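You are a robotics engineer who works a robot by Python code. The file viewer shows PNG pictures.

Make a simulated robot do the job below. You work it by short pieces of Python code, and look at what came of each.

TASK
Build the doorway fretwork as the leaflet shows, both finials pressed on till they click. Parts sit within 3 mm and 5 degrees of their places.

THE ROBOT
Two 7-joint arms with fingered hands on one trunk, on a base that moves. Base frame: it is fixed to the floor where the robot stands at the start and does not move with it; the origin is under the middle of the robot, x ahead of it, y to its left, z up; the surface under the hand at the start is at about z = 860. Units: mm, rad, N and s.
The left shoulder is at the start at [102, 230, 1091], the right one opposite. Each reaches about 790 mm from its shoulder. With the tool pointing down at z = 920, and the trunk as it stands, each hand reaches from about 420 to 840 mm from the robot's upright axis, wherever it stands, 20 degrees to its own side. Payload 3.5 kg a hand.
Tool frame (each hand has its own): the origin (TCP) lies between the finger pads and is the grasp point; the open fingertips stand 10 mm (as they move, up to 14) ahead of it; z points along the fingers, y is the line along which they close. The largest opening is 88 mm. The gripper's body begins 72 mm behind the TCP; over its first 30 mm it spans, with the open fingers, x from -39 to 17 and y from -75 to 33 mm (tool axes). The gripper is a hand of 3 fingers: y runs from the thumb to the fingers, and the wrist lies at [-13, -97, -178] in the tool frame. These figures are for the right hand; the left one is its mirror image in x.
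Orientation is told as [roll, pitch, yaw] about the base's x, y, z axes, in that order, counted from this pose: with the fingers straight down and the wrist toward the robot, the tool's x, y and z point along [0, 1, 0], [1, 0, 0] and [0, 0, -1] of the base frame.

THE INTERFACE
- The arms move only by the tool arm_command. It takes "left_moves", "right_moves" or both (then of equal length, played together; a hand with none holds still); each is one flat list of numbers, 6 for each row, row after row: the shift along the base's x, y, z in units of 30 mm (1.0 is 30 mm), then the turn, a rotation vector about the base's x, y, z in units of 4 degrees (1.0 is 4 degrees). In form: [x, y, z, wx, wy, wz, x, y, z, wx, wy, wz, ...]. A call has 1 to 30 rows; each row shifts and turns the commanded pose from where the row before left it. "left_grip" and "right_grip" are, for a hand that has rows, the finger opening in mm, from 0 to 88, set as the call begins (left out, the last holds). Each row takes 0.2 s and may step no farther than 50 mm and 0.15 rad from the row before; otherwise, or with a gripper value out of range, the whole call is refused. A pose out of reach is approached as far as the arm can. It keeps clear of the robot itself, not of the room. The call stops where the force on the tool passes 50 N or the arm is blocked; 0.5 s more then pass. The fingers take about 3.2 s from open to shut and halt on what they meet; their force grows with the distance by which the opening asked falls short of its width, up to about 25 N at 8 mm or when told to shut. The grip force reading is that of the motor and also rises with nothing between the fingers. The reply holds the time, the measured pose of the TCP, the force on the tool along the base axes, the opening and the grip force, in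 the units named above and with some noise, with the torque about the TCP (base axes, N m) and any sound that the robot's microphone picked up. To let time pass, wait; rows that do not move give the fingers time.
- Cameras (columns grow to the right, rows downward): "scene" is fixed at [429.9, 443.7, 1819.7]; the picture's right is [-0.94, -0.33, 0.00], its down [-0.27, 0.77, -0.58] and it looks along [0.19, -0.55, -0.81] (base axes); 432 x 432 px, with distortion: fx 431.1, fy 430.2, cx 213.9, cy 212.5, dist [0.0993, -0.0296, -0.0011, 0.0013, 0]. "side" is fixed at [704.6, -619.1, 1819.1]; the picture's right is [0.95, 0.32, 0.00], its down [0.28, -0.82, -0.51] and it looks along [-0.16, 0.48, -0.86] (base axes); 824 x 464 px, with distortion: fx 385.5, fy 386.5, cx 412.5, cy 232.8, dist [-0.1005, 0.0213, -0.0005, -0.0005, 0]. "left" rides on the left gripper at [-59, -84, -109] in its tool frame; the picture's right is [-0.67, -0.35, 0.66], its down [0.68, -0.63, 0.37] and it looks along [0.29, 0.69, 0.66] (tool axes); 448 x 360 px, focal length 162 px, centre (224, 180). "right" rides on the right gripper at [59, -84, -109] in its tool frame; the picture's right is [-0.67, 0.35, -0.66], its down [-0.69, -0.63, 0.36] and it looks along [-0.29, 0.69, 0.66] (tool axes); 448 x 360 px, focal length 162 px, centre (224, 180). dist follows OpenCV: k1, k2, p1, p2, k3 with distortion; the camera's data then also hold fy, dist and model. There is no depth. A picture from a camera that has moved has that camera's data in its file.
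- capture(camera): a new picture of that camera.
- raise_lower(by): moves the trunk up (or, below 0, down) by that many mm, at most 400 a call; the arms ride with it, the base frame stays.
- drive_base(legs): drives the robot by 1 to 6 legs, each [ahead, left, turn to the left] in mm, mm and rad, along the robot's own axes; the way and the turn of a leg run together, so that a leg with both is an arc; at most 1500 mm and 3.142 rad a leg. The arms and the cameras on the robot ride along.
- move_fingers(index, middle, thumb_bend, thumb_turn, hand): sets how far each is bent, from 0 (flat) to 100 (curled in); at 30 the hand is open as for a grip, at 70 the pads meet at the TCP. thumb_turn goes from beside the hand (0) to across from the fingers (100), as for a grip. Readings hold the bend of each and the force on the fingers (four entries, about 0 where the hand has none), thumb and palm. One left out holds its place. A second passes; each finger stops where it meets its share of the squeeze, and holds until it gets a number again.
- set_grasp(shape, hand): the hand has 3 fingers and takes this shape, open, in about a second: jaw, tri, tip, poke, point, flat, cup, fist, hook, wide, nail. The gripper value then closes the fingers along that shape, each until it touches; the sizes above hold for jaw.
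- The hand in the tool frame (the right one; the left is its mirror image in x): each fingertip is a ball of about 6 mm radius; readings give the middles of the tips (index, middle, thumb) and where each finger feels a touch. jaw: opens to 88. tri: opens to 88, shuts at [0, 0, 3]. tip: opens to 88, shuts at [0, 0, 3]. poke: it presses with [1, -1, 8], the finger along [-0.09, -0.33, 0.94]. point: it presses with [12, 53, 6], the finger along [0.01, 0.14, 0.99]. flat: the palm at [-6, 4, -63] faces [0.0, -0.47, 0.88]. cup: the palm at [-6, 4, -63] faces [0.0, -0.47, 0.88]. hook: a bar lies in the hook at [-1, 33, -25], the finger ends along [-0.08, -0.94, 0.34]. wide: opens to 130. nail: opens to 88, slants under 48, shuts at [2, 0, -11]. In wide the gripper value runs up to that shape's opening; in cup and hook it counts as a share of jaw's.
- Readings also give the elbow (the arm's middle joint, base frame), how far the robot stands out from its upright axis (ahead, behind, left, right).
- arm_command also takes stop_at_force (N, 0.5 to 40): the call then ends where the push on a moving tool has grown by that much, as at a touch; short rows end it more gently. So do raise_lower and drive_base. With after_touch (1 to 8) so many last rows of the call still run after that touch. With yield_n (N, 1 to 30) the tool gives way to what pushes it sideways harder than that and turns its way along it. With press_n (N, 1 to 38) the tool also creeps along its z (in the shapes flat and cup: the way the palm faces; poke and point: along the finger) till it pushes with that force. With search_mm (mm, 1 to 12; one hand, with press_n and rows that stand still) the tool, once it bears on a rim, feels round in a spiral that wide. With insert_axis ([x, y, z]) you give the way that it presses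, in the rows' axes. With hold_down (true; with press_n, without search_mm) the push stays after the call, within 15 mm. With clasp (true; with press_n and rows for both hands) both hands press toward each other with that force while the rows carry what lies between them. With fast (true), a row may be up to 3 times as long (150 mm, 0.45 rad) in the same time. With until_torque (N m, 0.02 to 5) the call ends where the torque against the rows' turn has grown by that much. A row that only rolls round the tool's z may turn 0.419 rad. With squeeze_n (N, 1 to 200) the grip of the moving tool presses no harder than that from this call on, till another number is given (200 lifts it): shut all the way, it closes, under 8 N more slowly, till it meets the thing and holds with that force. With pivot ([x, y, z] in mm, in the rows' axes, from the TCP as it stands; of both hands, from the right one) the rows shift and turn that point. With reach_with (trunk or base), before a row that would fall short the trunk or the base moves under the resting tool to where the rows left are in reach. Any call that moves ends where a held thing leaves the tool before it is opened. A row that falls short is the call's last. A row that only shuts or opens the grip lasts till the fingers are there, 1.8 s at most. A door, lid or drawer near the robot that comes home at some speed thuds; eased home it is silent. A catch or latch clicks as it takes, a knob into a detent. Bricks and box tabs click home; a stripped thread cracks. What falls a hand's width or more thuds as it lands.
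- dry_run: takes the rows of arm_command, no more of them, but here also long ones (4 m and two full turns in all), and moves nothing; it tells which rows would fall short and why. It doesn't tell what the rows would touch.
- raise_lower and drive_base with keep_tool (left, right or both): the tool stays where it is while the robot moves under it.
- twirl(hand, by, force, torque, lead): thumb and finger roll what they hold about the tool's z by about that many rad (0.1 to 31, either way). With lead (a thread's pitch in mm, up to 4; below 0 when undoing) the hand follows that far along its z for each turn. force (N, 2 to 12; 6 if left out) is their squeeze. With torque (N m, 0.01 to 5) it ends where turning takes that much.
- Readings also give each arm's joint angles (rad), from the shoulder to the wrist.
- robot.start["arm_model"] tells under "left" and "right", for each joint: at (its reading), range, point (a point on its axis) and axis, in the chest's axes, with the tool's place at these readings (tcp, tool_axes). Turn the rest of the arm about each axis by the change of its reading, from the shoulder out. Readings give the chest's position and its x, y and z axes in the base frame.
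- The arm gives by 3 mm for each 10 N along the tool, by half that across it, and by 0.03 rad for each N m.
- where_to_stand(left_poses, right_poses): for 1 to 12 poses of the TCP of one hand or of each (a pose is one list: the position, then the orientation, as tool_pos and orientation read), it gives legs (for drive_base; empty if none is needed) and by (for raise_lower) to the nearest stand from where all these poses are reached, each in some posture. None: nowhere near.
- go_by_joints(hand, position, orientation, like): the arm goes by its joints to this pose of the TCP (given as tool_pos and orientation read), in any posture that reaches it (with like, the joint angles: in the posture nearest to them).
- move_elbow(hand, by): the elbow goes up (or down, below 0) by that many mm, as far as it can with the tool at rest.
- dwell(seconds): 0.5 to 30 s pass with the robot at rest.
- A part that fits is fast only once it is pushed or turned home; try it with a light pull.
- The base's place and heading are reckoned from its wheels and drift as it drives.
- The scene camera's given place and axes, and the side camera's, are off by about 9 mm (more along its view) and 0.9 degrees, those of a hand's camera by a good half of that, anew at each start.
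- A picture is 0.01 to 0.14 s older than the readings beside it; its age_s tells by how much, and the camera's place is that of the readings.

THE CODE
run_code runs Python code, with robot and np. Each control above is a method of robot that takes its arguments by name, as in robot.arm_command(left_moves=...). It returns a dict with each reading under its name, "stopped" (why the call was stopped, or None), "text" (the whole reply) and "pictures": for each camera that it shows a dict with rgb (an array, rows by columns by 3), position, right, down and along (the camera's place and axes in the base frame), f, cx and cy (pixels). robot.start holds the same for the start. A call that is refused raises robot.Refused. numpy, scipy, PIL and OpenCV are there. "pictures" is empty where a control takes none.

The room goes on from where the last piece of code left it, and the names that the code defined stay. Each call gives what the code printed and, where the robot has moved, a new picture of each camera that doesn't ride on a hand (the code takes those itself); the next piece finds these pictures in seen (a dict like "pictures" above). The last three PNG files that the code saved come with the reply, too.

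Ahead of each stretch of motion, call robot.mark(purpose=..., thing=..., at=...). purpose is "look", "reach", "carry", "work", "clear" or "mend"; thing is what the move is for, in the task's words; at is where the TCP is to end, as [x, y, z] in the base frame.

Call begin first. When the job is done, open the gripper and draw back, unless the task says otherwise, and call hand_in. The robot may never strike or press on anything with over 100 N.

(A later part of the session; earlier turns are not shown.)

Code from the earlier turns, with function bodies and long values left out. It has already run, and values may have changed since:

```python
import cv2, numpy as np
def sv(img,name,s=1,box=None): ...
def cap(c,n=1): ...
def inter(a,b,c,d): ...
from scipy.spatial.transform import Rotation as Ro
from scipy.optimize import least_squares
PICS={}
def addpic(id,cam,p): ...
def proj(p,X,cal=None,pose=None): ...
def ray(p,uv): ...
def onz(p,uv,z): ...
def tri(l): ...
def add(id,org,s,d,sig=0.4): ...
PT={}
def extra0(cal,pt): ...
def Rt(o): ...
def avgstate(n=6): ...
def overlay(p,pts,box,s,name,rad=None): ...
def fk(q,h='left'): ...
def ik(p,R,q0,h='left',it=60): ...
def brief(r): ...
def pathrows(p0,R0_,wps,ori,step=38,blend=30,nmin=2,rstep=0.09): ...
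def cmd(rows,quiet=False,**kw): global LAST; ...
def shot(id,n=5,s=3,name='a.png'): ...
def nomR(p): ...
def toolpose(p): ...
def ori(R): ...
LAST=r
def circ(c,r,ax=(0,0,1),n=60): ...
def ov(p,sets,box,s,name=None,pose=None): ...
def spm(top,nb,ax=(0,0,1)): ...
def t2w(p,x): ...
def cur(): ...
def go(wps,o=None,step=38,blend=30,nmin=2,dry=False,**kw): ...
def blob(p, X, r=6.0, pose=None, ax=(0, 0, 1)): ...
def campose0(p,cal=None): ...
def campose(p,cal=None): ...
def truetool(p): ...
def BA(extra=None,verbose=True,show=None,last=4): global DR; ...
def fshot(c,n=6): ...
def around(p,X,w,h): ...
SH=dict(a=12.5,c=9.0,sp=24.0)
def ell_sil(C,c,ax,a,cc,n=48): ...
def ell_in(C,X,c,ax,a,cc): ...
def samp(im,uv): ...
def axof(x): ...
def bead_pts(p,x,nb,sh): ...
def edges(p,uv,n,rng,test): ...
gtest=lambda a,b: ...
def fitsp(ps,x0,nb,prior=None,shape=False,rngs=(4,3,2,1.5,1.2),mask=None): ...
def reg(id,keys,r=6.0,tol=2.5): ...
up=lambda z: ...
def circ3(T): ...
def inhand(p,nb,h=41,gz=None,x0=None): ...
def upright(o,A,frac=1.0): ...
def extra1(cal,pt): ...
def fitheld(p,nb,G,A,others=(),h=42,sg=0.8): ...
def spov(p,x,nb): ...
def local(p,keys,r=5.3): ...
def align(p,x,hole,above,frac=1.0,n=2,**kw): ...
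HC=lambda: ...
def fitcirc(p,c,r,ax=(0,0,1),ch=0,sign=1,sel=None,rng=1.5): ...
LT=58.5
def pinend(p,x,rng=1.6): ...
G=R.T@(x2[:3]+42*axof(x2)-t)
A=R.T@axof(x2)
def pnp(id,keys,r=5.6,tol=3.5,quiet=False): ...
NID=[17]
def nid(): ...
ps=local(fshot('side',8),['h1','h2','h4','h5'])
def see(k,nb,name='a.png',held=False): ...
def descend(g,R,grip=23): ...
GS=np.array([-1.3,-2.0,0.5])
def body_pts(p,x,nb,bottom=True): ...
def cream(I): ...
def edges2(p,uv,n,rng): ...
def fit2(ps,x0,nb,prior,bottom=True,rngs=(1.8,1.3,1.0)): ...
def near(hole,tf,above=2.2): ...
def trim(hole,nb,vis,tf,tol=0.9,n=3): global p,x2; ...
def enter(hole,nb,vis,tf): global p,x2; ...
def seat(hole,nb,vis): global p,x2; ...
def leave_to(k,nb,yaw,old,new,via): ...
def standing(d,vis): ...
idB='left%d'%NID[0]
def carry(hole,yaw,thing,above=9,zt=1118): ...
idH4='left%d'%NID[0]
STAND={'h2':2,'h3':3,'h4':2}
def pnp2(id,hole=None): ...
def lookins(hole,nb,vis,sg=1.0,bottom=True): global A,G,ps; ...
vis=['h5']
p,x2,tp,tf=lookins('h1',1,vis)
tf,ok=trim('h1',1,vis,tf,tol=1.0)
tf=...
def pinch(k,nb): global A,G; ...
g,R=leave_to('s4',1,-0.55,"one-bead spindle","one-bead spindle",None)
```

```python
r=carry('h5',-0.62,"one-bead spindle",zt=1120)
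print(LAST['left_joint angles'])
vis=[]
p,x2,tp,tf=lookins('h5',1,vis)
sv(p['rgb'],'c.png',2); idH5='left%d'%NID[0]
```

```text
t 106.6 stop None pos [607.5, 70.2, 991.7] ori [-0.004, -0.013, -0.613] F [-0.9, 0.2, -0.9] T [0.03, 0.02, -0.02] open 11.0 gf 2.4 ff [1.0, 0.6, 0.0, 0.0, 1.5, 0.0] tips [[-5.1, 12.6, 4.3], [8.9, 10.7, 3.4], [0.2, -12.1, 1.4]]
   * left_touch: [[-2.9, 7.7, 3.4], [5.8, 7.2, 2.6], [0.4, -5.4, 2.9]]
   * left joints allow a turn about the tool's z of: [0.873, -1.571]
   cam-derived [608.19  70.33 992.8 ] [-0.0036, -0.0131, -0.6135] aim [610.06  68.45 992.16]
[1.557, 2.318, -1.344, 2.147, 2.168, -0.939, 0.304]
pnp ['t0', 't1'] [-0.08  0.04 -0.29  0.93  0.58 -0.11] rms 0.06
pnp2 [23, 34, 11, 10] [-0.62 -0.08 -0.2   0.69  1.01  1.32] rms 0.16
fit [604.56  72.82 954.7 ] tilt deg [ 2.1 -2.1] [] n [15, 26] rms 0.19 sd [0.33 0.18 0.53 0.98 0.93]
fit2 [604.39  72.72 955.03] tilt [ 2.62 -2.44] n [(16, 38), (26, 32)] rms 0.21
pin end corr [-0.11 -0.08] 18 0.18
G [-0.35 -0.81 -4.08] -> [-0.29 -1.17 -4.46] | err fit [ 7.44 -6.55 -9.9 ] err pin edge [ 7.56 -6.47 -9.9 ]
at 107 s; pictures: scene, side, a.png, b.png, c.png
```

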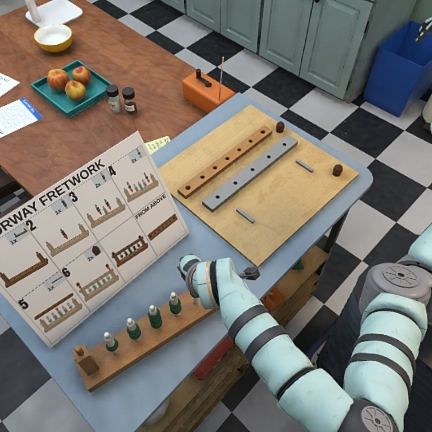

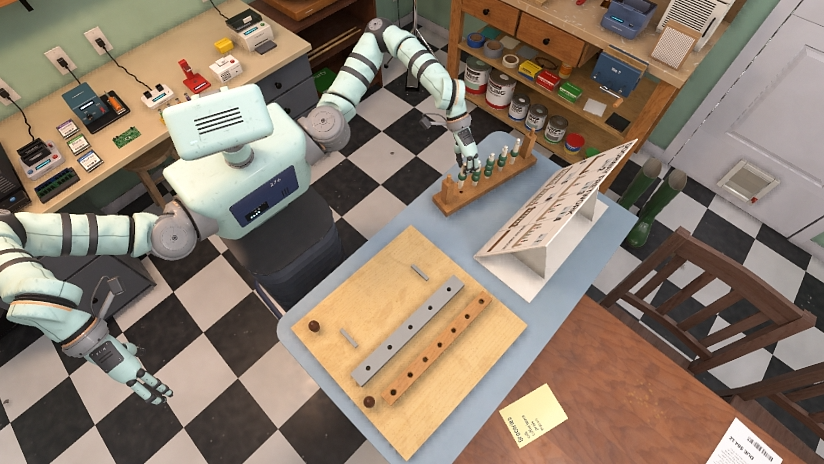

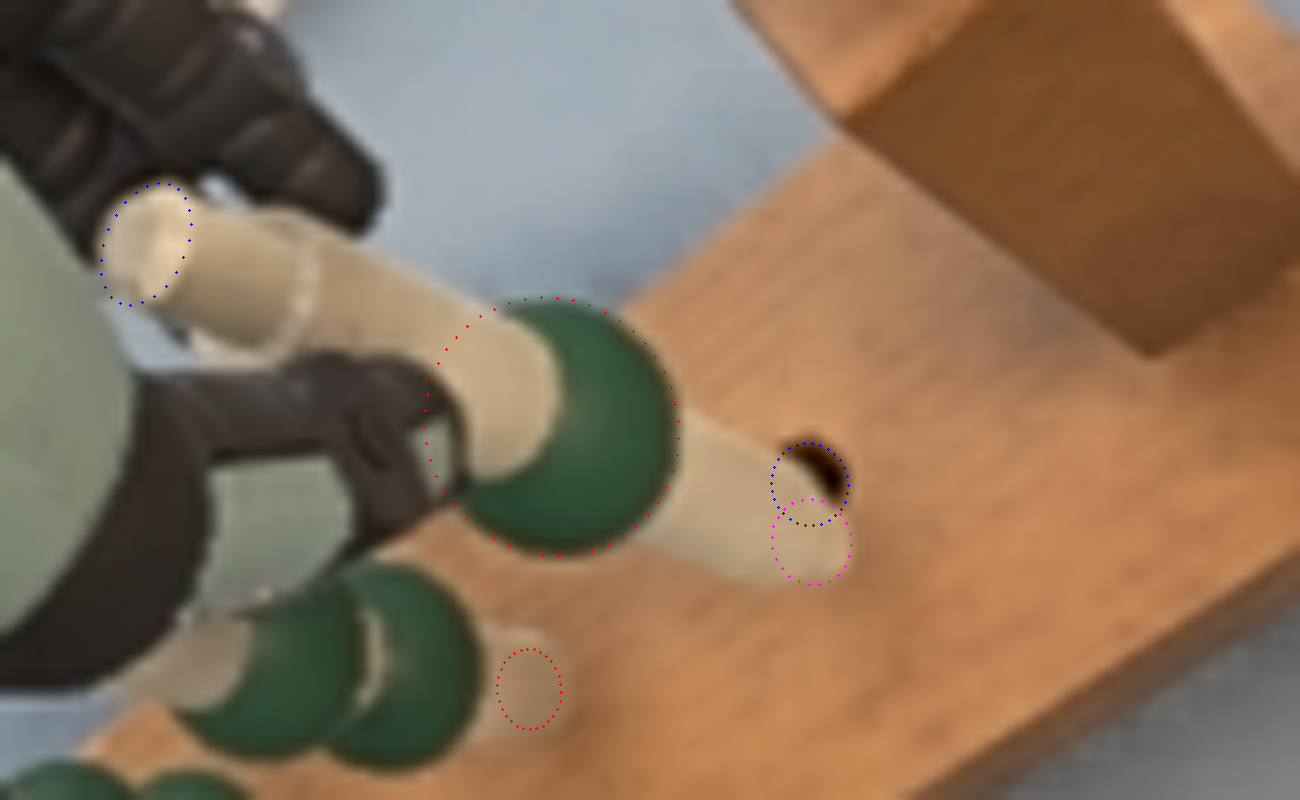

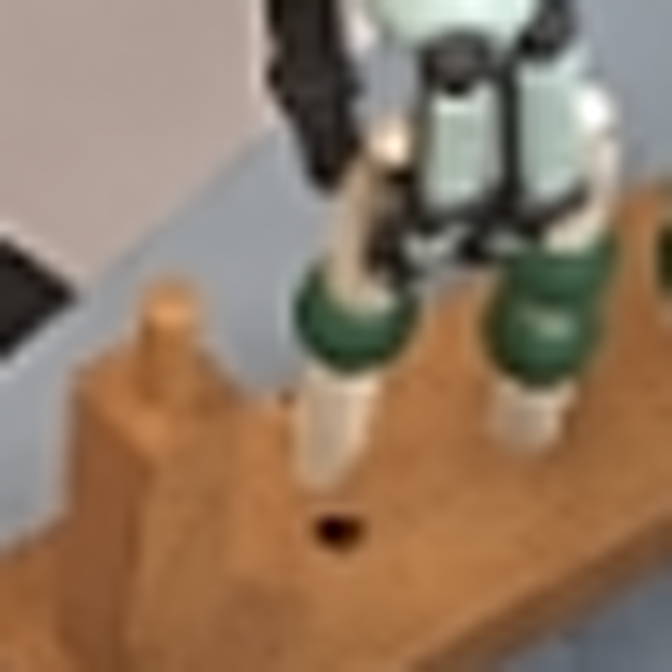

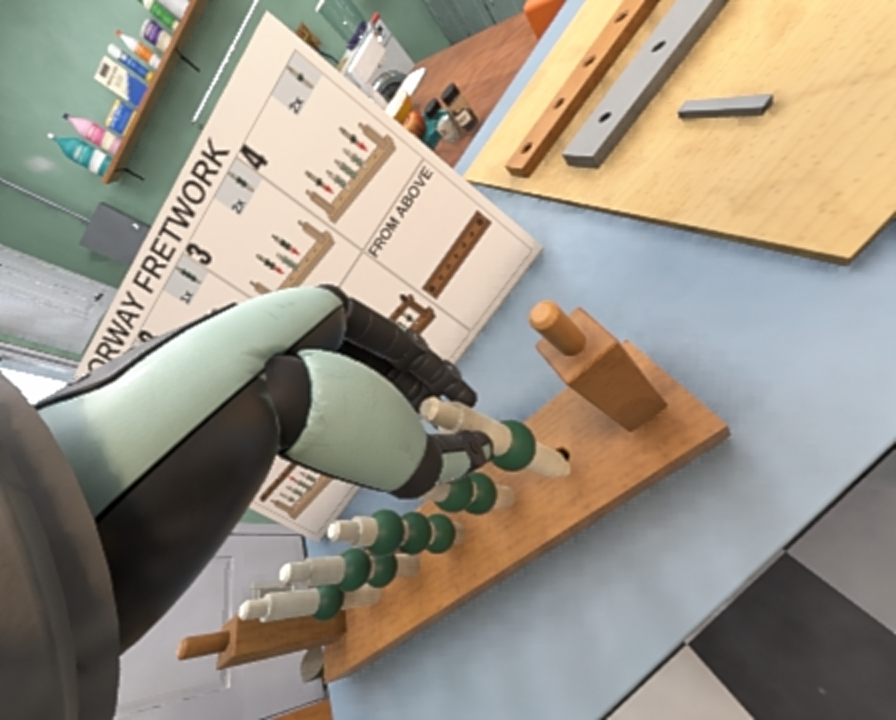

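```python
align(p,x2,PT['h5'],3.5,0.9,n=3)
p,x2,tp,tf=lookins('h5',1,vis)
tf,ok=trim('h5',1,vis,tf,tol=1.0)
if ok:
    tf=enter('h5',1,vis,tf)
    if (PT['h5']-tf)[2]>2: gap=seat('h5',1,vis)
```

```text
shift [ 3.5  -2.87 -5.64] turn deg [-2.19 -2.35  0.  ]
t 107.7 stop None pos [610.9, 67.7, 987.1] ori [-0.008, -0.064, -0.621] F [-0.7, -0.3, -0.3] T [-0.02, -0.03, 0.03] open 10.7 gf 2.5 ff [1.6, 1.0, 0.0, 0.0, 2.4, 0.0] tips [[-5.4, 10.5, 2.9], [9.1, 9.7, 2.7], [-0.5, -11.3, 2.4]]
   * left_touch: [[-2.8, 7.4, 2.8], [6.7, 7.4, 1.9], [-0.4, -5.3, 3.1]]
   * left joints allow a turn about the tool's z of: [1.047, -1.571]
pnp ['t0'] [ 0.13  0.35 -0.4   1.56  0.53  0.97] rms 0.06
pnp2 [21, 36, 19, 13] [ 0.1   0.25 -0.72  0.7   0.97  1.34] rms 0.15
fit [610.2   66.6  948.12] tilt deg [0.22 1.3 ] [] n [10, 27] rms 0.14 sd [0.38 0.21 0.54 0.99 0.94]
fit2 [610.12  66.55 948.11] tilt [0.3  2.24] n [(11, 29), (27, 44)] rms 0.21
pin end corr [-0.24  0.06] 18 0.24
G [-0.29 -1.17 -4.46] -> [-0.2  -1.26 -4.73] | err fit [-0.65  4.39 -2.92] err pin edge [-0.41  4.34 -2.92]
t 108.4 stop None pos [612.9, 72.5, 984.7] ori [-0.008, -0.064, -0.621] F [0.2, 0.1, 0.3] T [0.0, -0.02, -0.01] open 9.4 gf 2.8 ff [2.2, 1.5, 0.0, 0.1, 3.7, 0.0] tips [[-5.4, 10.5, 2.9], [9.1, 9.7, 2.7], [0.2, -11.4, 3.4]]
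   * left_touch: [[-3.2, 6.7, 2.8], [5.5, 7.0, 3.2], [-0.6, -5.3, 3.3]]
   * left joints allow a turn about the tool's z of: [1.047, -1.571]
pnp ['t0', 't1'] [ 0.12  0.01 -0.04  0.32 -0.21  0.38] rms 0.08
pnp2 [21, 31, 9, 11] [ 0.81 -0.51 -0.44  0.19 -0.22 -0.36] rms 0.14
fit [611.13  69.11 947.72] tilt deg [-1.09  3.24] [] n [10, 30] rms 0.18 sd [0.39 0.22 0.56 0.99 0.94]
fit2 [611.15  68.98 947.62] tilt [-1.06  3.91] n [(10, 30), (30, 43)] rms 0.18
pin end corr [-0.1   0.22] 15 0.23
G [-0.2  -1.26 -4.73] -> [ 0.13 -0.91 -4.18] | err fit [-3.07  3.66 -2.53] err pin edge [-2.96  3.44 -2.53]
t 109.0 stop None pos [609.1, 73.3, 983.8] ori [-0.008, -0.064, -0.621] F [-0.6, 0.9, 0.0] T [0.0, 0.01, 0.02] open 8.2 gf 0.8 ff [0.8, 0.8, 0.0, 0.0, 1.2, 0.0] tips [[-4.9, 11.7, 3.9], [8.6, 10.6, 2.9], [0.4, -12.7, 2.7]]
   * left_touch: [[-3.2, 7.1, 4.2], [5.7, 6.8, 3.8], [-0.6, -6.2, 2.9]]
   * left joints allow a turn about the tool's z of: [1.047, -1.571]
pnp ['t0'] [ 0.27  0.09  0.18 -0.32 -0.75  0.83] rms 0.04
pnp2 [19, 34, 9, 14] [ 0.73 -1.09 -0.18 -0.35 -0.61  1.42] rms 0.16
fit [610.01  70.41 947.17] tilt deg [-1.89  4.43] [] n [10, 29] rms 0.13 sd [0.39 0.21 0.54 0.99 0.94]
fit2 [610.06  70.38 947.01] tilt [-2.74  5.06] n [(10, 26), (29, 44)] rms 0.17
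pin end corr [-0.17 -0.02] 18 0.22
G [ 0.13 -0.91 -4.18] -> [ 0.15 -1.35 -4.21] | err fit [-3.68  3.42 -2.07] err pin edge [-3.5   3.44 -2.07]
t 109.7 stop None pos [606.7, 74.7, 984.5] ori [-0.008, -0.064, -0.621] F [0.7, 0.1, -0.5] T [0.02, 0.01, -0.01] open 12.7 gf 3.2 ff [0.8, 0.7, 0.1, 0.1, 1.5, 0.0] tips [[-5.3, 11.6, 3.3], [8.6, 10.6, 2.9], [0.2, -10.5, 2.2]]
   * left_touch: [[-2.9, 8.0, 2.6], [5.9, 7.1, 3.2], [-0.6, -5.9, 2.5]]
   * left joints allow a turn about the tool's z of: [1.047, -1.571]
pnp ['t0'] [-0.5  -0.2  -0.27  0.35  1.29 -1.68] rms 0.07
pnp2 [17, 36, 8, 20] [-0.69 -0.82 -0.32  0.31  1.53 -0.48] rms 0.19
fit [606.13  73.01 948.06] tilt deg [-1.76  5.23] [] n [10, 30] rms 0.15 sd [0.38 0.21 0.58 0.99 0.94]
fit2 [606.07  72.9  948.13] tilt [-1.33  5.25] n [(11, 32), (30, 39)] rms 0.18
pin end corr [-0.24 -0.14] 18 0.23
G [ 0.15 -1.35 -4.21] -> [ 0.02 -1.29 -5.06] | err fit [ 1.74  1.1  -3.14] err pin edge [ 1.98  1.23 -3.14]
at 110 s; pictures: scene, side, a.png, b.png
```

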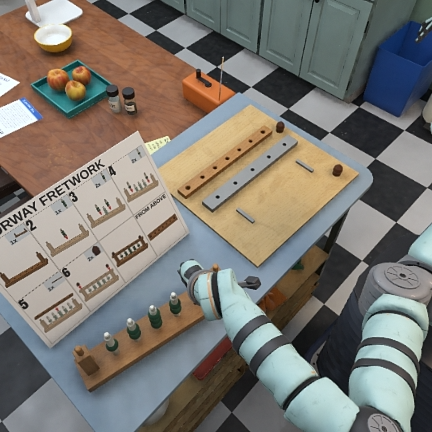

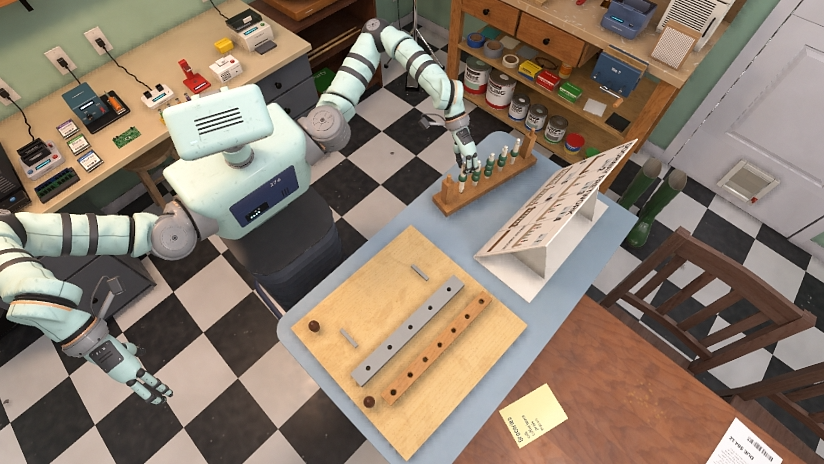

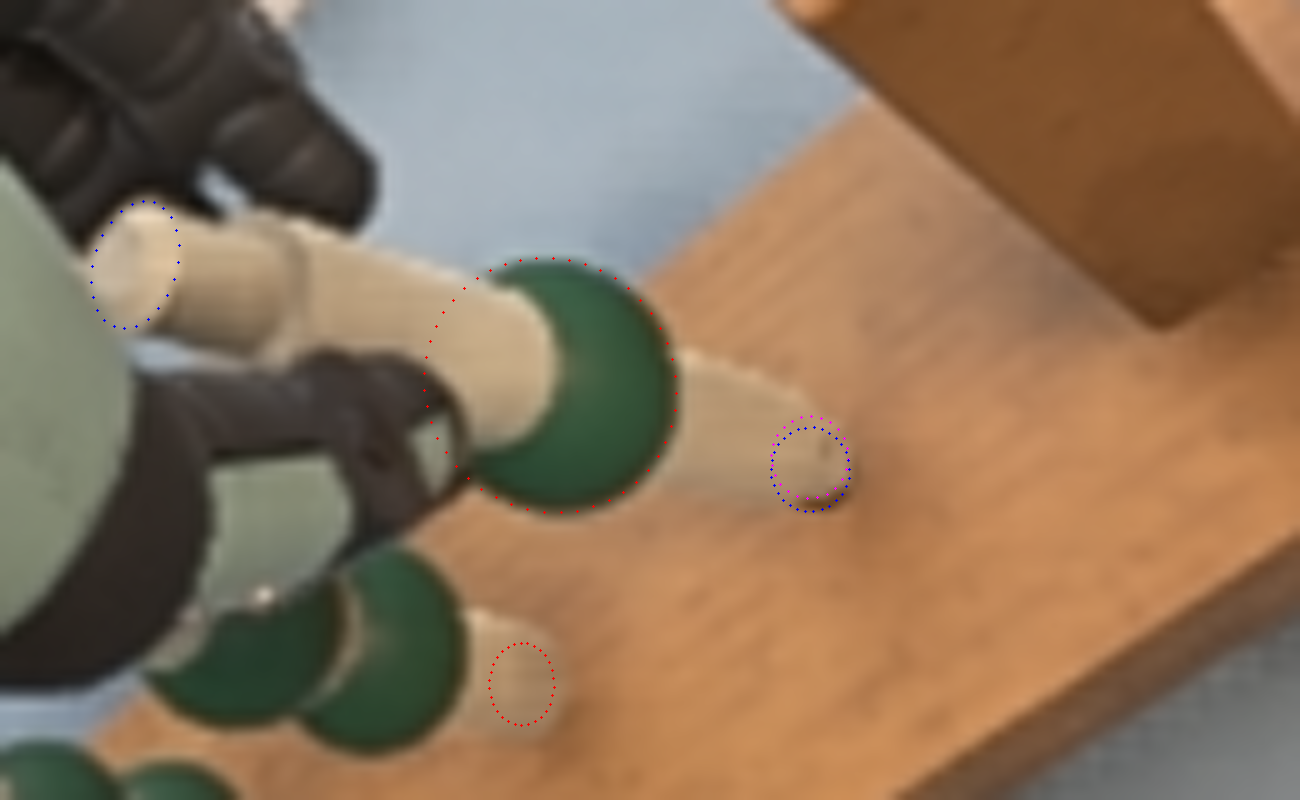

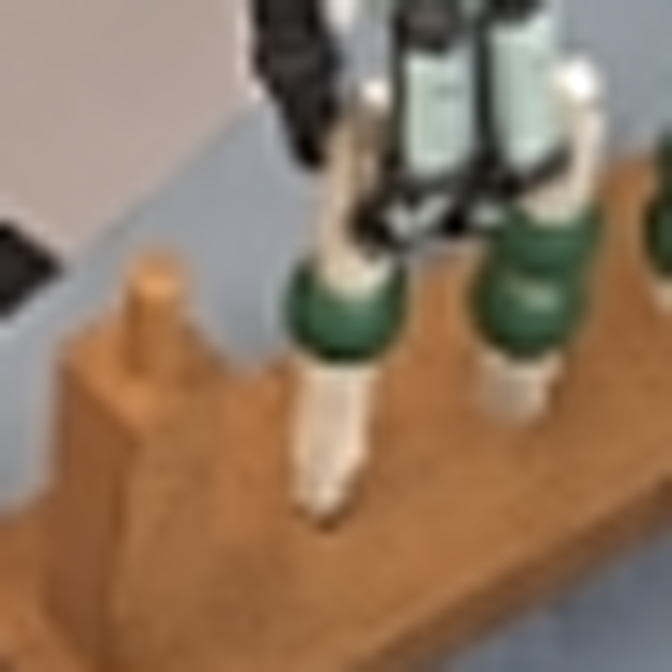

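```python
cmd([[0]*6]*4,left_grip=6,squeeze_n=3)
p,x2,tp,tf=lookins('h5',1,vis)
r=robot.dwell(seconds=0.8); LAST=r; brief(r)
p,x2,tp,tf=lookins('h5',1,vis)
```

```text
t 110.6 stop None pos [606.5, 75.1, 984.3] ori [-0.008, -0.064, -0.621] F [-0.1, -0.4, 1.4] T [-0.01, -0.02, 0.0] open 9.4 gf 3.1 ff [1.6, 1.2, 0.0, 0.0, 2.7, 0.0] tips [[-5.3, 11.6, 3.3], [8.6, 10.6, 2.9], [0.2, -10.5, 2.2]]
   * left_mean force: [0.03, -0.23, 0.42]
   * left_touch: [[-3.2, 7.9, 2.7], [5.8, 8.4, 3.1], [1.1, -6.6, 3.0]]
   * right_mean force: [0.23, -0.01, 0.25]
   * left joints allow a turn about the tool's z of: [1.047, -1.571]
pnp ['t0'] [-0.46 -0.14 -0.33  0.59  1.34 -1.43] rms 0.07
pnp2 [19, 32, 5, 17] [-0.67 -0.77 -0.42  0.44  1.59 -0.19] rms 0.18
fit [605.15  74.35 947.54] tilt deg [-0.63  4.28] [] n [13, 29] rms 0.12 sd [0.34 0.19 0.5  0.97 0.94]
fit2 [605.18  74.27 947.84] tilt [-0.52  3.93] n [(13, 27), (28, 38)] rms 0.17
pin end corr [-0.32 -0.64] 18 0.52
G [ 0.02 -1.29 -5.06] -> [-0.08 -1.31 -5.1 ] | err fit [ 3.45 -1.6  -2.74] err pin edge [ 3.77 -0.97 -2.74]
t 111.4 stop None pos [606.5, 75.1, 984.3] ori [-0.008, -0.064, -0.621] F [-0.1, -0.6, 0.4] T [-0.05, 0.0, 0.01] open 9.4 gf 2.4 ff [1.6, 1.2, 0.1, 0.0, 2.6, 0.1] tips [[-5.3, 11.6, 3.3], [8.6, 10.6, 2.9], [0.2, -10.5, 2.2]]
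   * left_mean force: [0.11, 0.07, 0.44]
   * left_touch: [[-2.5, 7.7, 2.9], [5.8, 7.9, 3.5], [1.2, -5.4, 3.7]]
   * right_mean force: [-0.22, -0.42, 0.06]
pnp ['t0'] [-0.47 -0.15 -0.32  0.57  1.35 -1.47] rms 0.07
pnp2 [19, 31, 6, 17] [-0.66 -0.75 -0.49  0.25  1.61 -0.28] rms 0.18
fit [605.12  74.38 947.51] tilt deg [-0.44  3.79] [] n [13, 29] rms 0.09 sd [0.33 0.2  0.49 0.97 0.94]
fit2 [605.14  74.3  947.72] tilt [-0.41  3.85] n [(13, 25), (28, 36)] rms 0.15
pin end corr [-0.09 -0.89] 19 0.48
G [-0.08 -1.31 -5.1 ] -> [-0.07 -1.27 -5.05] | err fit [ 3.61 -1.72 -2.61] err pin edge [ 3.7  -0.83 -2.61]
at 111 s; pictures: scene, side, a.png, b.png
```

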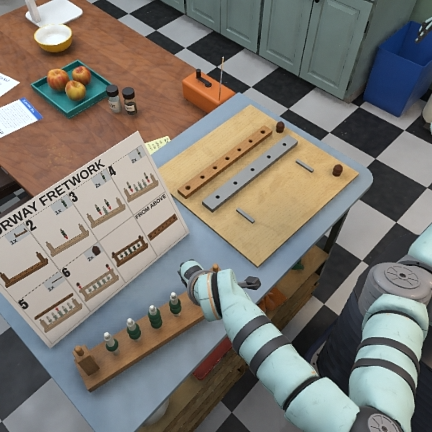

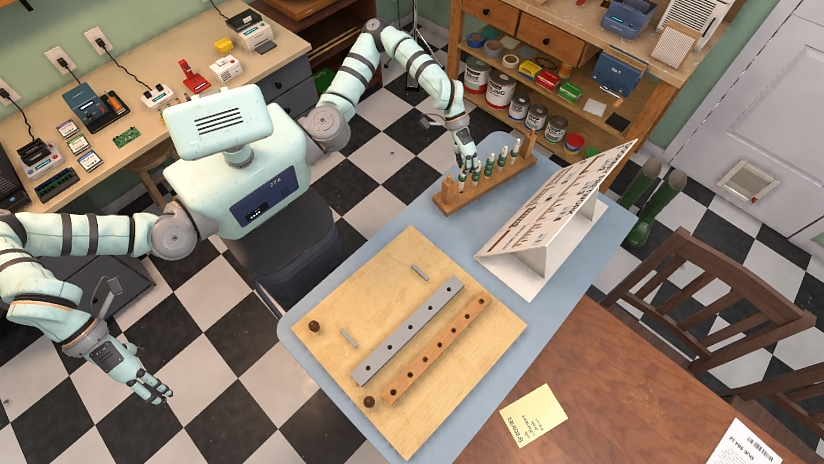

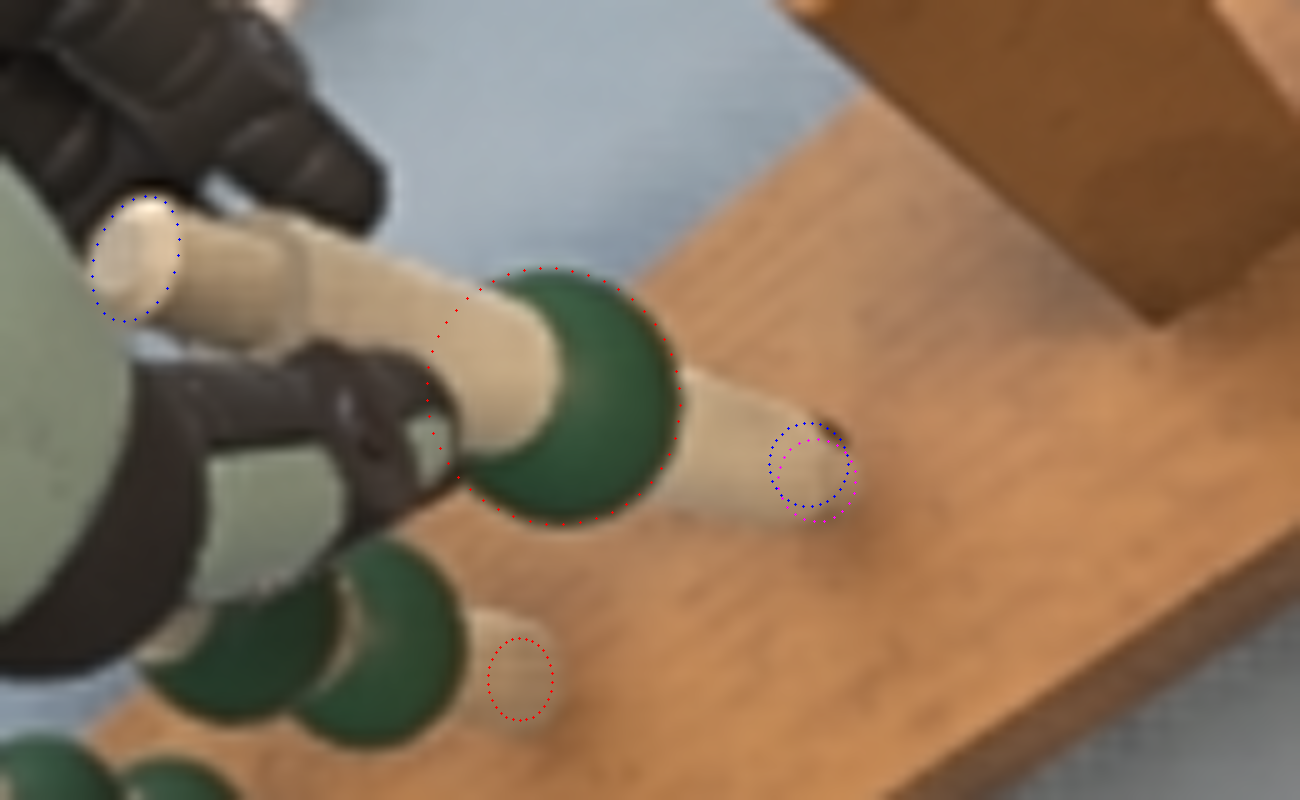

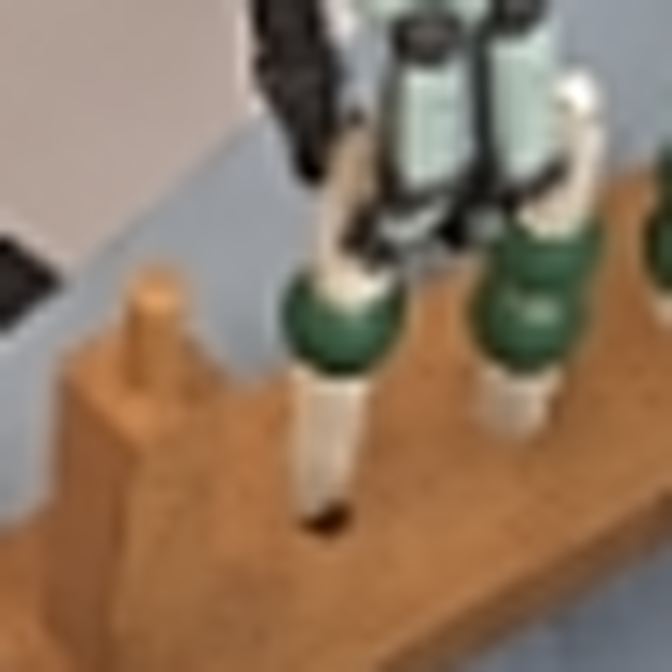

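```python
align(p,x2,PT['h5'],2.8,0.8,n=2)
p,x2,tp,tf=lookins('h5',1,vis)
tf,ok=trim('h5',1,vis,tf,tol=1.0,n=2)
if ok:
    tf=enter('h5',1,vis,tf)
    if (PT['h5']-tf)[2]>2: gap=seat('h5',1,vis)
```

```text
shift [ 4.15 -6.83  0.86] turn deg [ 3.07  0.33 -0.  ]
t 112.3 stop None pos [611.0, 69.2, 985.6] ori [0.034, -0.032, -0.624] F [0.4, 0.6, -0.1] T [-0.01, 0.0, 0.02] open 9.4 gf 3.0 ff [1.5, 1.2, 0.0, 0.1, 2.6, 0.1] tips [[-5.3, 11.6, 3.3], [8.6, 10.6, 2.9], [0.2, -10.5, 2.2]]
   * left_touch: [[-3.1, 8.4, 3.2], [5.7, 6.9, 3.6], [0.8, -5.7, 2.5]]
   * left joints allow a turn about the tool's z of: [1.047, -1.571]
pnp ['t0'] [-0.36 -0.18 -0.14  0.06  0.82 -1.21] rms 0.05
pnp2 [19, 34, 15, 11] [ 0.34 -1.9  -1.06 -0.66  1.22 -0.26] rms 0.22
fit [609.16  69.22 947.43] tilt deg [-0.07  0.56] [] n [14, 27] rms 0.12 sd [0.38 0.17 0.58 0.99 0.93]
fit2 [609.04  69.18 947.72] tilt [0.63 0.5 ] n [(14, 34), (27, 38)] rms 0.18
pin end corr [-0.17 -0.  ] 19 0.16
G [-0.07 -1.27 -5.05] -> [ 0.13 -1.02 -4.79] | err fit [ 0.77 -0.01 -2.49] err pin edge [ 0.94 -0.01 -2.49]
t 113.5 stop None pos [609.6, 68.1, 977.5] ori [0.032, -0.035, -0.626] F [0.5, 0.2, -0.6] T [-0.03, -0.04, -0.04] open 9.7 gf 3.1 ff [1.4, 0.9, 0.1, 0.1, 2.3, 0.1] tips [[-5.7, 10.6, 4.0], [9.0, 10.4, 2.9], [0.2, -10.5, 2.2]]
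   * left_touch: [[-3.3, 7.1, 2.4], [6.1, 6.8, 3.1], [0.5, -6.4, 2.7]]
   * left joints allow a turn about the tool's z of: [1.047, -1.571]
pnp ['t0'] [-0.65 -0.2  -0.46  0.79  1.87 -1.98] rms 0.1
pnp2 [16, 32, 12, 11] [-0.96 -0.53 -0.72 -0.34  2.67 -0.34] rms 0.2
fit [608.59  68.66 940.8 ] tilt deg [0.39 0.38] [] n [15, 27] rms 0.16 sd [0.4  0.19 0.66 0.99 0.93]
fit2 [608.77  68.63 940.76] tilt [-0.13  0.4 ] n [(17, 27), (27, 30)] rms 0.2
G [ 0.13 -1.02 -4.79] -> [ 0.07 -1.15 -4.61] | err fit [0.26 0.44 4.48] err pin edge [0.26 0.44 4.48]
t 114.8 stop None pos [611.0, 68.3, 969.7] ori [0.032, -0.035, -0.626] F [-0.6, -0.4, 1.4] T [-0.01, -0.02, 0.02] open 9.8 gf 3.0 ff [1.6, 1.0, 0.0, 0.0, 2.5, 0.1] tips [[-5.7, 10.6, 4.0], [9.0, 10.4, 2.9], [0.2, -10.5, 2.2]]
   * left_touch: [[-2.7, 8.1, 2.8], [6.6, 5.9, 2.7], [-0.4, -5.5, 2.7]]
   * left joints allow a turn about the tool's z of: [1.047, -1.571]
pnp ['t0'] [-0.2  -0.1  -0.1   0.1   0.46 -0.66] rms 0.03
pnp2 [19, 26, 6, 10] [-0.37 -0.31 -0.23 -0.55  0.97  0.36] rms 0.14
fit [609.27  68.5  933.26] tilt deg [0.7  0.53] [] n [15, 15] rms 0.14 sd [0.42 0.18 0.64 1.   0.93]
fit2 [609.3   68.47 933.45] tilt [0.66 0.37] n [(16, 19), (16, 26)] rms 0.15
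G [ 0.07 -1.15 -4.61] -> [-0.23 -1.26 -6.25] | err fit [ 0.53  0.57 11.79] err pin edge [ 0.53  0.57 11.79]
shoulder over base [-0.38 -0.48  1.71]
at 115 s; pictures: scene, side, a.png, b.png
```

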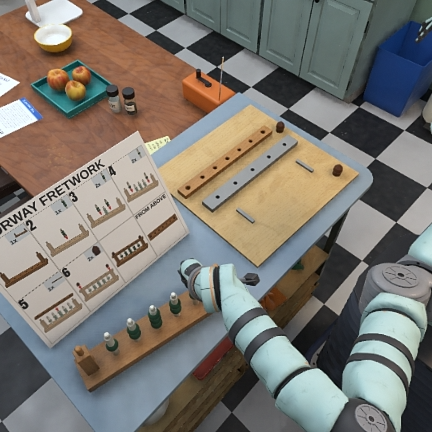

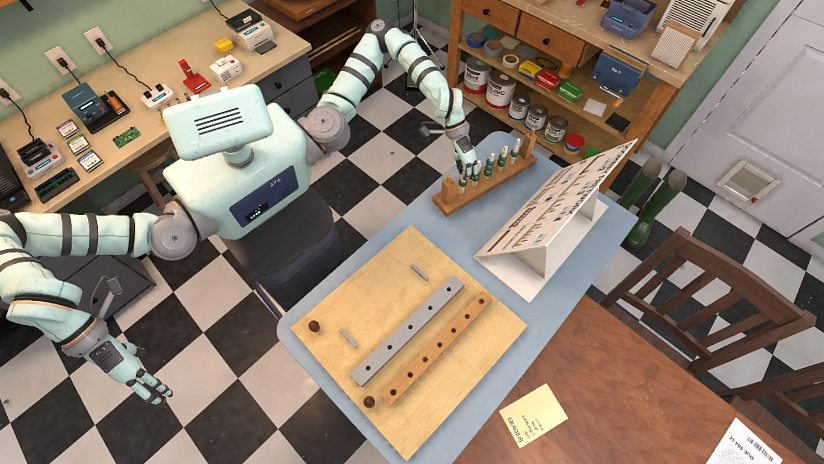

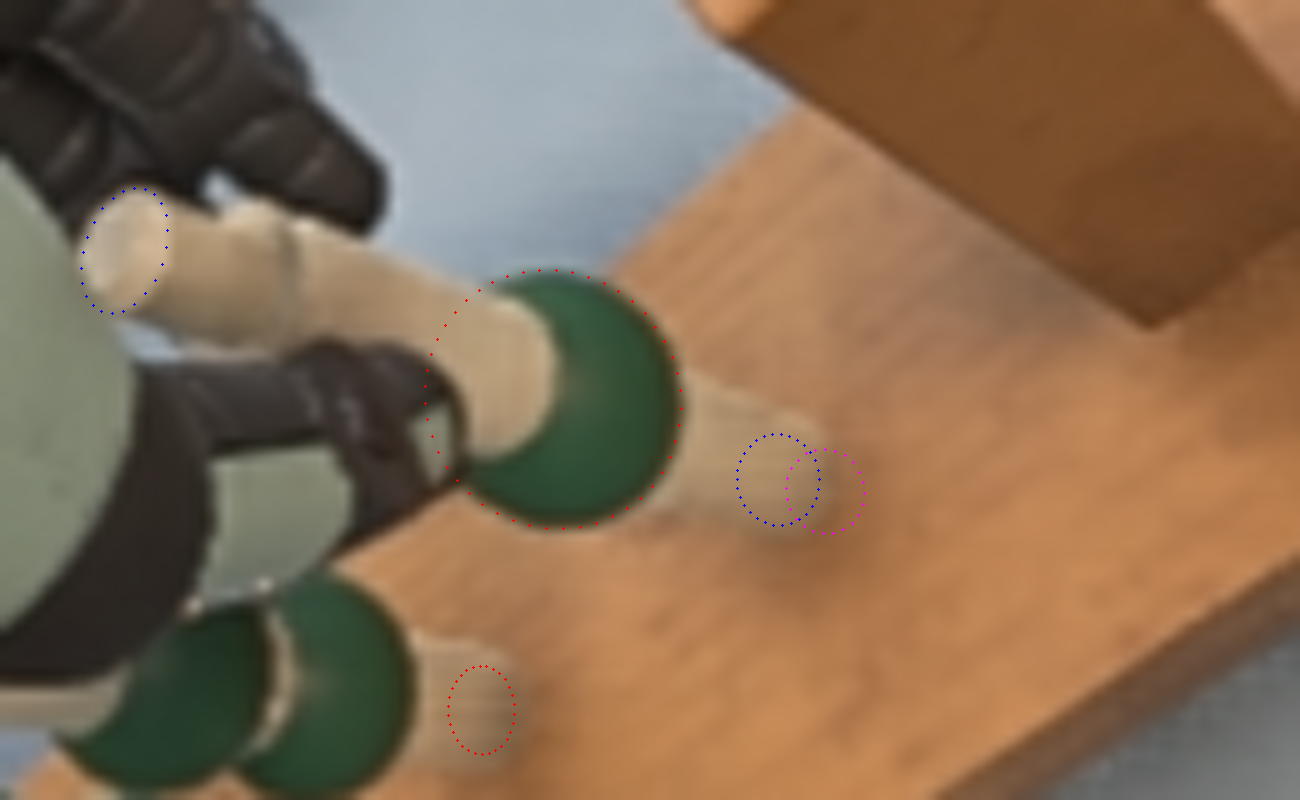

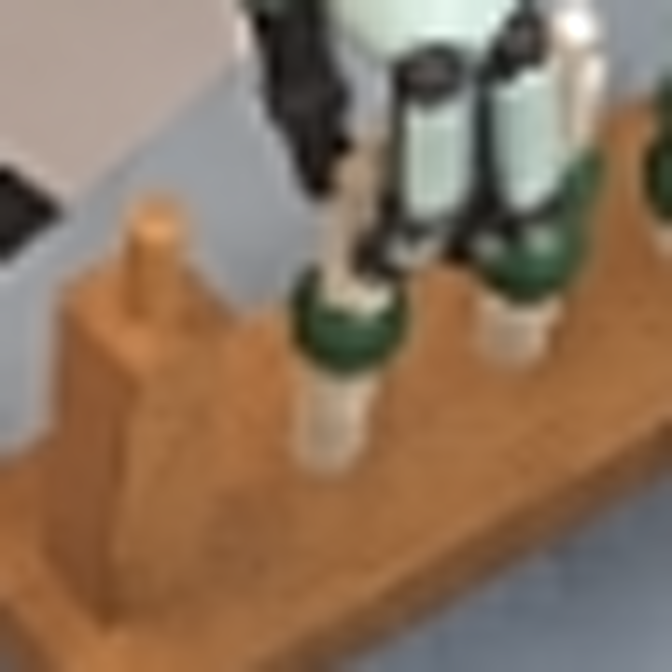

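```python
def line(a,b,n=30): return np.linspace(a,b,n)
ur=(PT['t0']-PT['t6']); ur[2]=0; ur/=np.linalg.norm(ur); nr=np.array([ur[1],-ur[0],0]); print('rail dir',np.degrees(np.arctan2(ur[1],ur[0])),'yaw',np.arctan2(nr[1],nr[0]),PT['t3'])
ub=(PT['h1']-PT['h5']); ub[2]=0; ub/=np.linalg.norm(ub); nb_=np.array([ub[1],-ub[0],0]); print('base yaw',np.arctan2(nb_[1],nb_[0]),PT['h3'])
pB=PICS[idB]
for uv in [(494,124),(588,203)]:
    X=onz(pB,np.array([195,165])+np.array(uv)/8,PT['t3'][2]); print((X-PT['t3'])@ur,(X-PT['t3'])@nr)
Xc=X.copy()
print([(h,proj(pB,Xc-[0,0,h])) for h in(12,14,16,18)],np.array([195,165])+np.array((620,229))/8)
def railbox(c,Rr,L=172,W=15,T=14):
    S=[]
    for z in(0,-T):
        for s in(-1,1):
            S.append(line(c+Rr@[-L,s*W,z],c+Rr@[L,s*W,z],120)); S.append(line(c+Rr@[s*L,-W,z],c+Rr@[s*L,W,z],12))
    return [np.vstack(S[:4]),np.vstack(S[4:])]
Rr=np.array([ur,-nr,[0,0,1]]).T
ov(PICS['left18'],railbox(PT['t3'],Rr)+[circ(PT['t6'],6.3,n=24),circ(PT['t4'],5.5,n=24)],(240,100,360,200),10,'a.png')
pq=PICS[idH4]
def post(c,rp=6,ht=116.5,w=14):
    sq=np.vstack([line(c+w*(a*ub+b*nb_)+[0,0,90],c+w*(a2*ub+b2*nb_)+[0,0,90],12) for a,b,a2,b2 in[(1,1,1,-1),(1,-1,-1,-1),(-1,-1,-1,1),(-1,1,1,1)]])
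    return [circ(c+[0,0,ht],rp,n=30),circ(c+[0,0,90],rp,n=30),sq]
PR=PT['h3']-155*ub; PL=PT['h3']+155*ub; print(PR,PL,PT['pR'],PT['pL'])
ov(pq,post(PR),(305,85,390,195),10,'b.png')
ov(PICS['left11'],post(PR),(375,20,448,110),10,'c.png')
```

```text
rail dir 63.90701049241106 yaw -0.4554085785957609 [ 681.97 -382.26  885.47]
base yaw -0.6430523481632129 [669.12 148.69 886.69]
-179.95206187491553 15.271568096347451
-180.70427851700234 -15.827180832347498
[(12, array([271.98, 192.63])), (14, array([272.54, 192.99])), (16, array([273.09, 193.35])), (18, array([273.64, 193.7 ]))] [272.5  193.62]
[576.18  24.65 886.69] [762.07 272.73 886.69] [ 576.16   24.58 1003.16] [ 762.42  272.58 1003.18]
at 115 s; pictures: a.png, b.png, c.png
```

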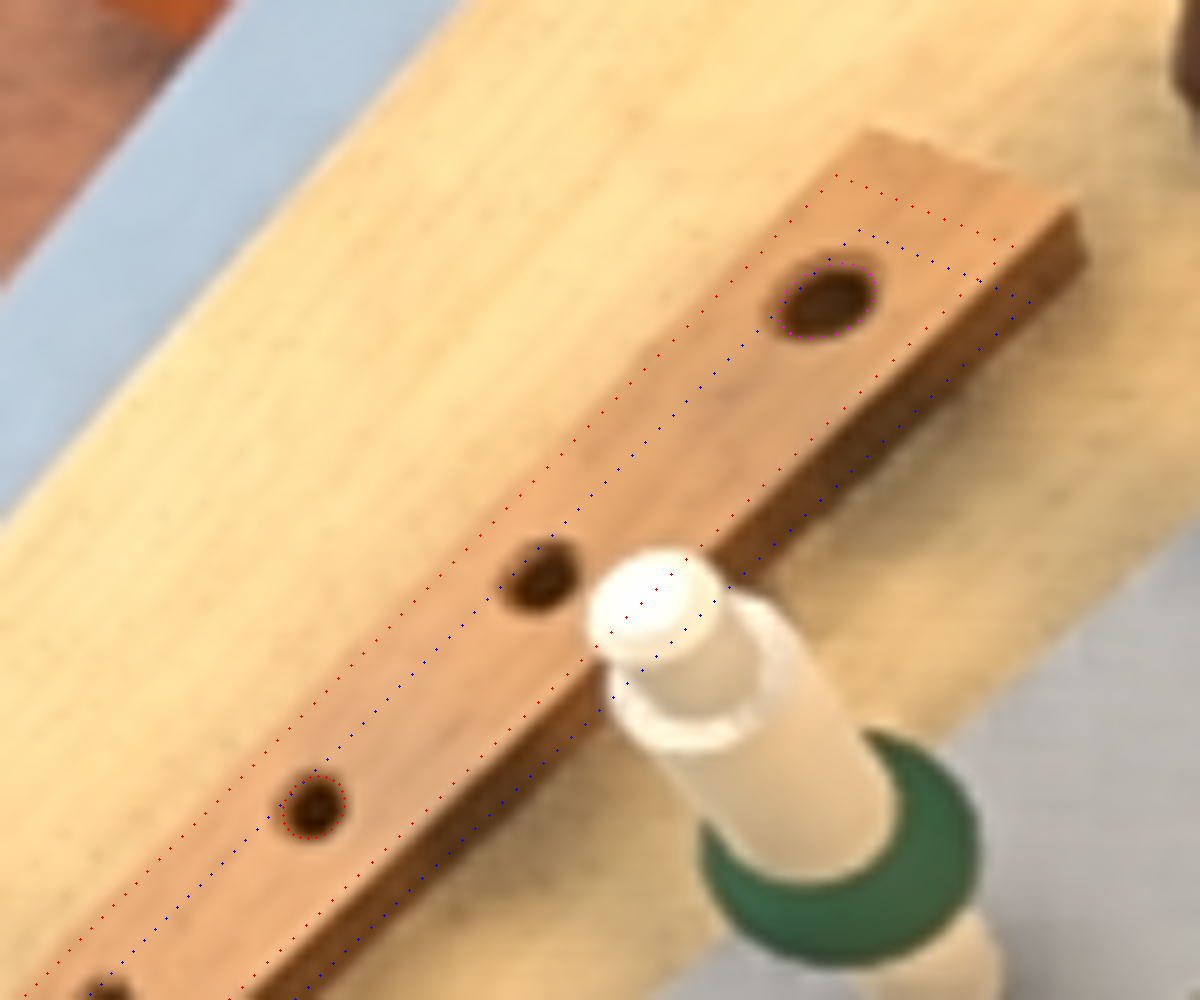

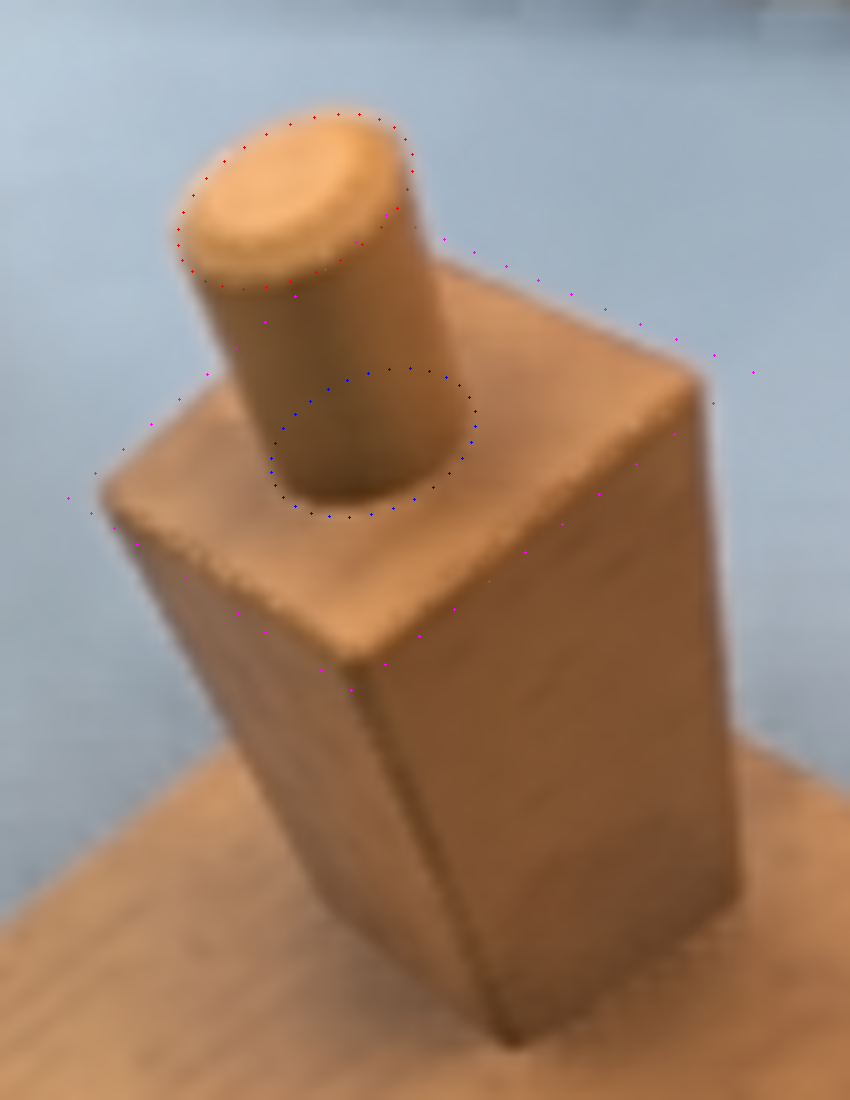

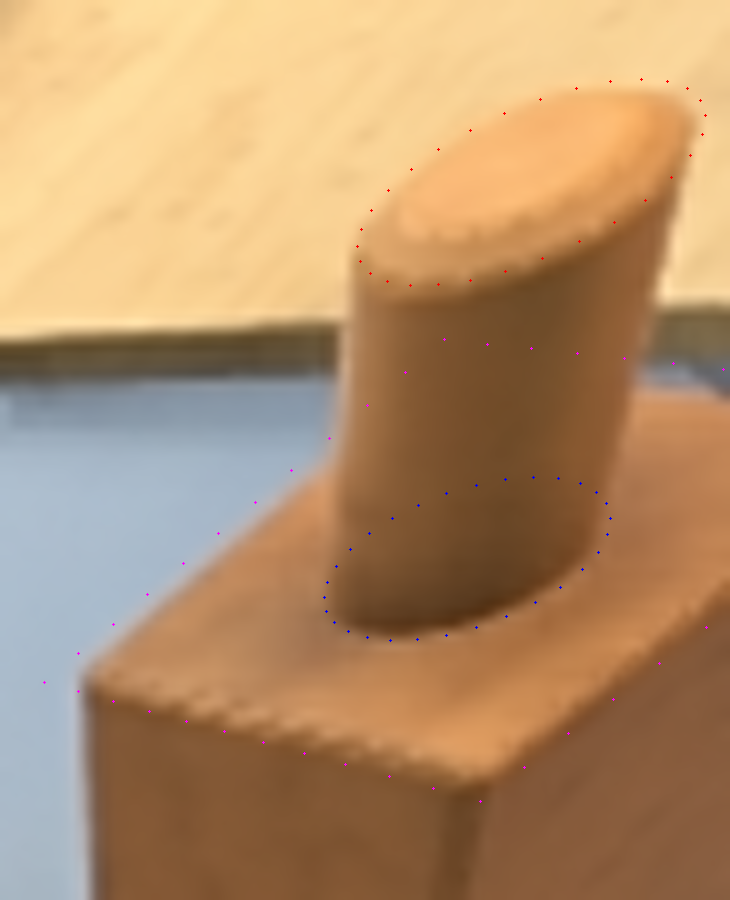

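```python
seen_=set()
for i,q in PICS.items():
    if 'state' in q and q['state']['left_tool_pos'][1]<-200:
        s=q['state']; key=tuple(np.round(np.array(s['left_tool_pos'])/20))
        if key in seen_: continue
        seen_.add(key); print(i,s['left_tool_pos'],s['left_elbow'],s['left_joint angles'])
CP=np.array([83.5,-167,1070.6]); CR=np.array(LAST['chest axes']).T
def armpts(q): x,R,pts,ax=fk(q); return CP+pts@CR.T, CP+CR@x
def segd(a,b,P):
    t=np.clip((P-a)@(b-a)/((b-a)@(b-a)),0,1); return np.linalg.norm(a+t*(b-a)-P)
q0=PICS['left19']['state']['left_joint angles']
for nm,ps_ in[('rail',[684,-383,880,0,0,-0.455]),('fB',[573,-561,885,0,0,-0.9]),('fB',[573,-561,885,0,0,-0.7]),('fA',[376,-443,885,0,0,-0.9])]:
    q,e,m,s=ik(CR.T@(np.array(ps_[:3])-CP),CR.T@Rt(ps_[3:]),q0,it=30); pts,x=armpts(q)
    P_=PR+[0,0,135]
    print(nm,q,round(e,1),round(m,2),'elbow',pts[3],'wrist',pts[5],'dist to post',min(segd(pts[k],pts[k+1],P_) for k in range(1,6)))
```

```text
left2 [663.8, -236.1, 1029.4] [521.6, 97.5, 1161.8] [1.841, 1.251, -1.208, 1.803, 1.794, -1.621, 1.515]
left3 [661.0, -240.6, 971.7] [525.6, 94.1, 1137.5] [1.738, 1.225, -1.239, 1.854, 1.651, -1.545, 1.571]
left10 [665.1, -240.5, 1003.7] [523.3, 92.1, 1150.3] [1.796, 1.232, -1.22, 1.815, 1.735, -1.597, 1.539]
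left18 [605.1, -365.7, 1007.6] [536.0, -21.1, 1142.7] [1.868, 0.846, -1.19, 1.655, 1.712, -1.765, 1.744]
left19 [603.7, -365.1, 968.0] [536.4, -18.8, 1123.3] [1.798, 0.841, -1.216, 1.705, 1.62, -1.716, 1.777]
left27 [543.6, -487.9, 1004.5] [494.7, -137.4, 1145.6] [1.983, 0.457, -1.232, 1.309, 1.677, -1.716, 1.691]
left28 [540.1, -491.5, 969.7] [497.0, -138.1, 1130.4] [1.93, 0.436, -1.26, 1.33, 1.606, -1.672, 1.716]
left36 [633.7, -302.3, 1004.9] [533.7, 43.2, 1143.4] [1.812, 1.052, -1.182, 1.772, 1.717, -1.676, 1.63]
left37 [633.4, -302.4, 969.6] [536.3, 43.9, 1127.3] [1.745, 1.045, -1.199, 1.808, 1.627, -1.627, 1.653]
left39 [633.3, -300.7, 970.1] [539.6, 47.3, 1124.1] [1.742, 1.047, -1.199, 1.806, 1.625, -1.625, 1.648]
left46 [573.4, -428.4, 1004.6] [521.6, -82.5, 1137.6] [1.899, 0.648, -1.175, 1.511, 1.689, -1.784, 1.744]
left47 [573.2, -428.7, 969.3] [527.1, -76.2, 1119.2] [1.838, 0.637, -1.199, 1.543, 1.609, -1.738, 1.763]
rail [ 1.53  0.63 -1.03  1.32  1.3  -1.58  1.48] 0.0 1.03 elbow [ 534.21  -51.28 1029.7 ] wrist [ 602.46 -328.95 1057.85] dist to post 87.11890268167257
fB [ 1.71  0.1  -0.96  0.76  1.25 -1.33  0.95] 0.0 0.5 elbow [ 452.62 -199.38 1040.13] wrist [ 522.62 -477.12 1062.82] dist to post 243.48993894208596
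fB [ 1.74  0.06 -0.99  0.73  1.19 -1.42  1.21] 0.0 0.46 elbow [ 442.86 -209.3  1044.84] wrist [ 506.98 -488.8  1062.84] dist to post 253.7495992835732
fA [ 1.81  0.42 -1.35  1.92  1.45 -1.73  2.05] 0.0 0.59 elbow [ 505.13 -135.89 1084.98] wrist [ 325.68 -359.2  1062.88] dist to post 184.78005748419645
at 115 s; pictures: none, as the robot has not moved
```

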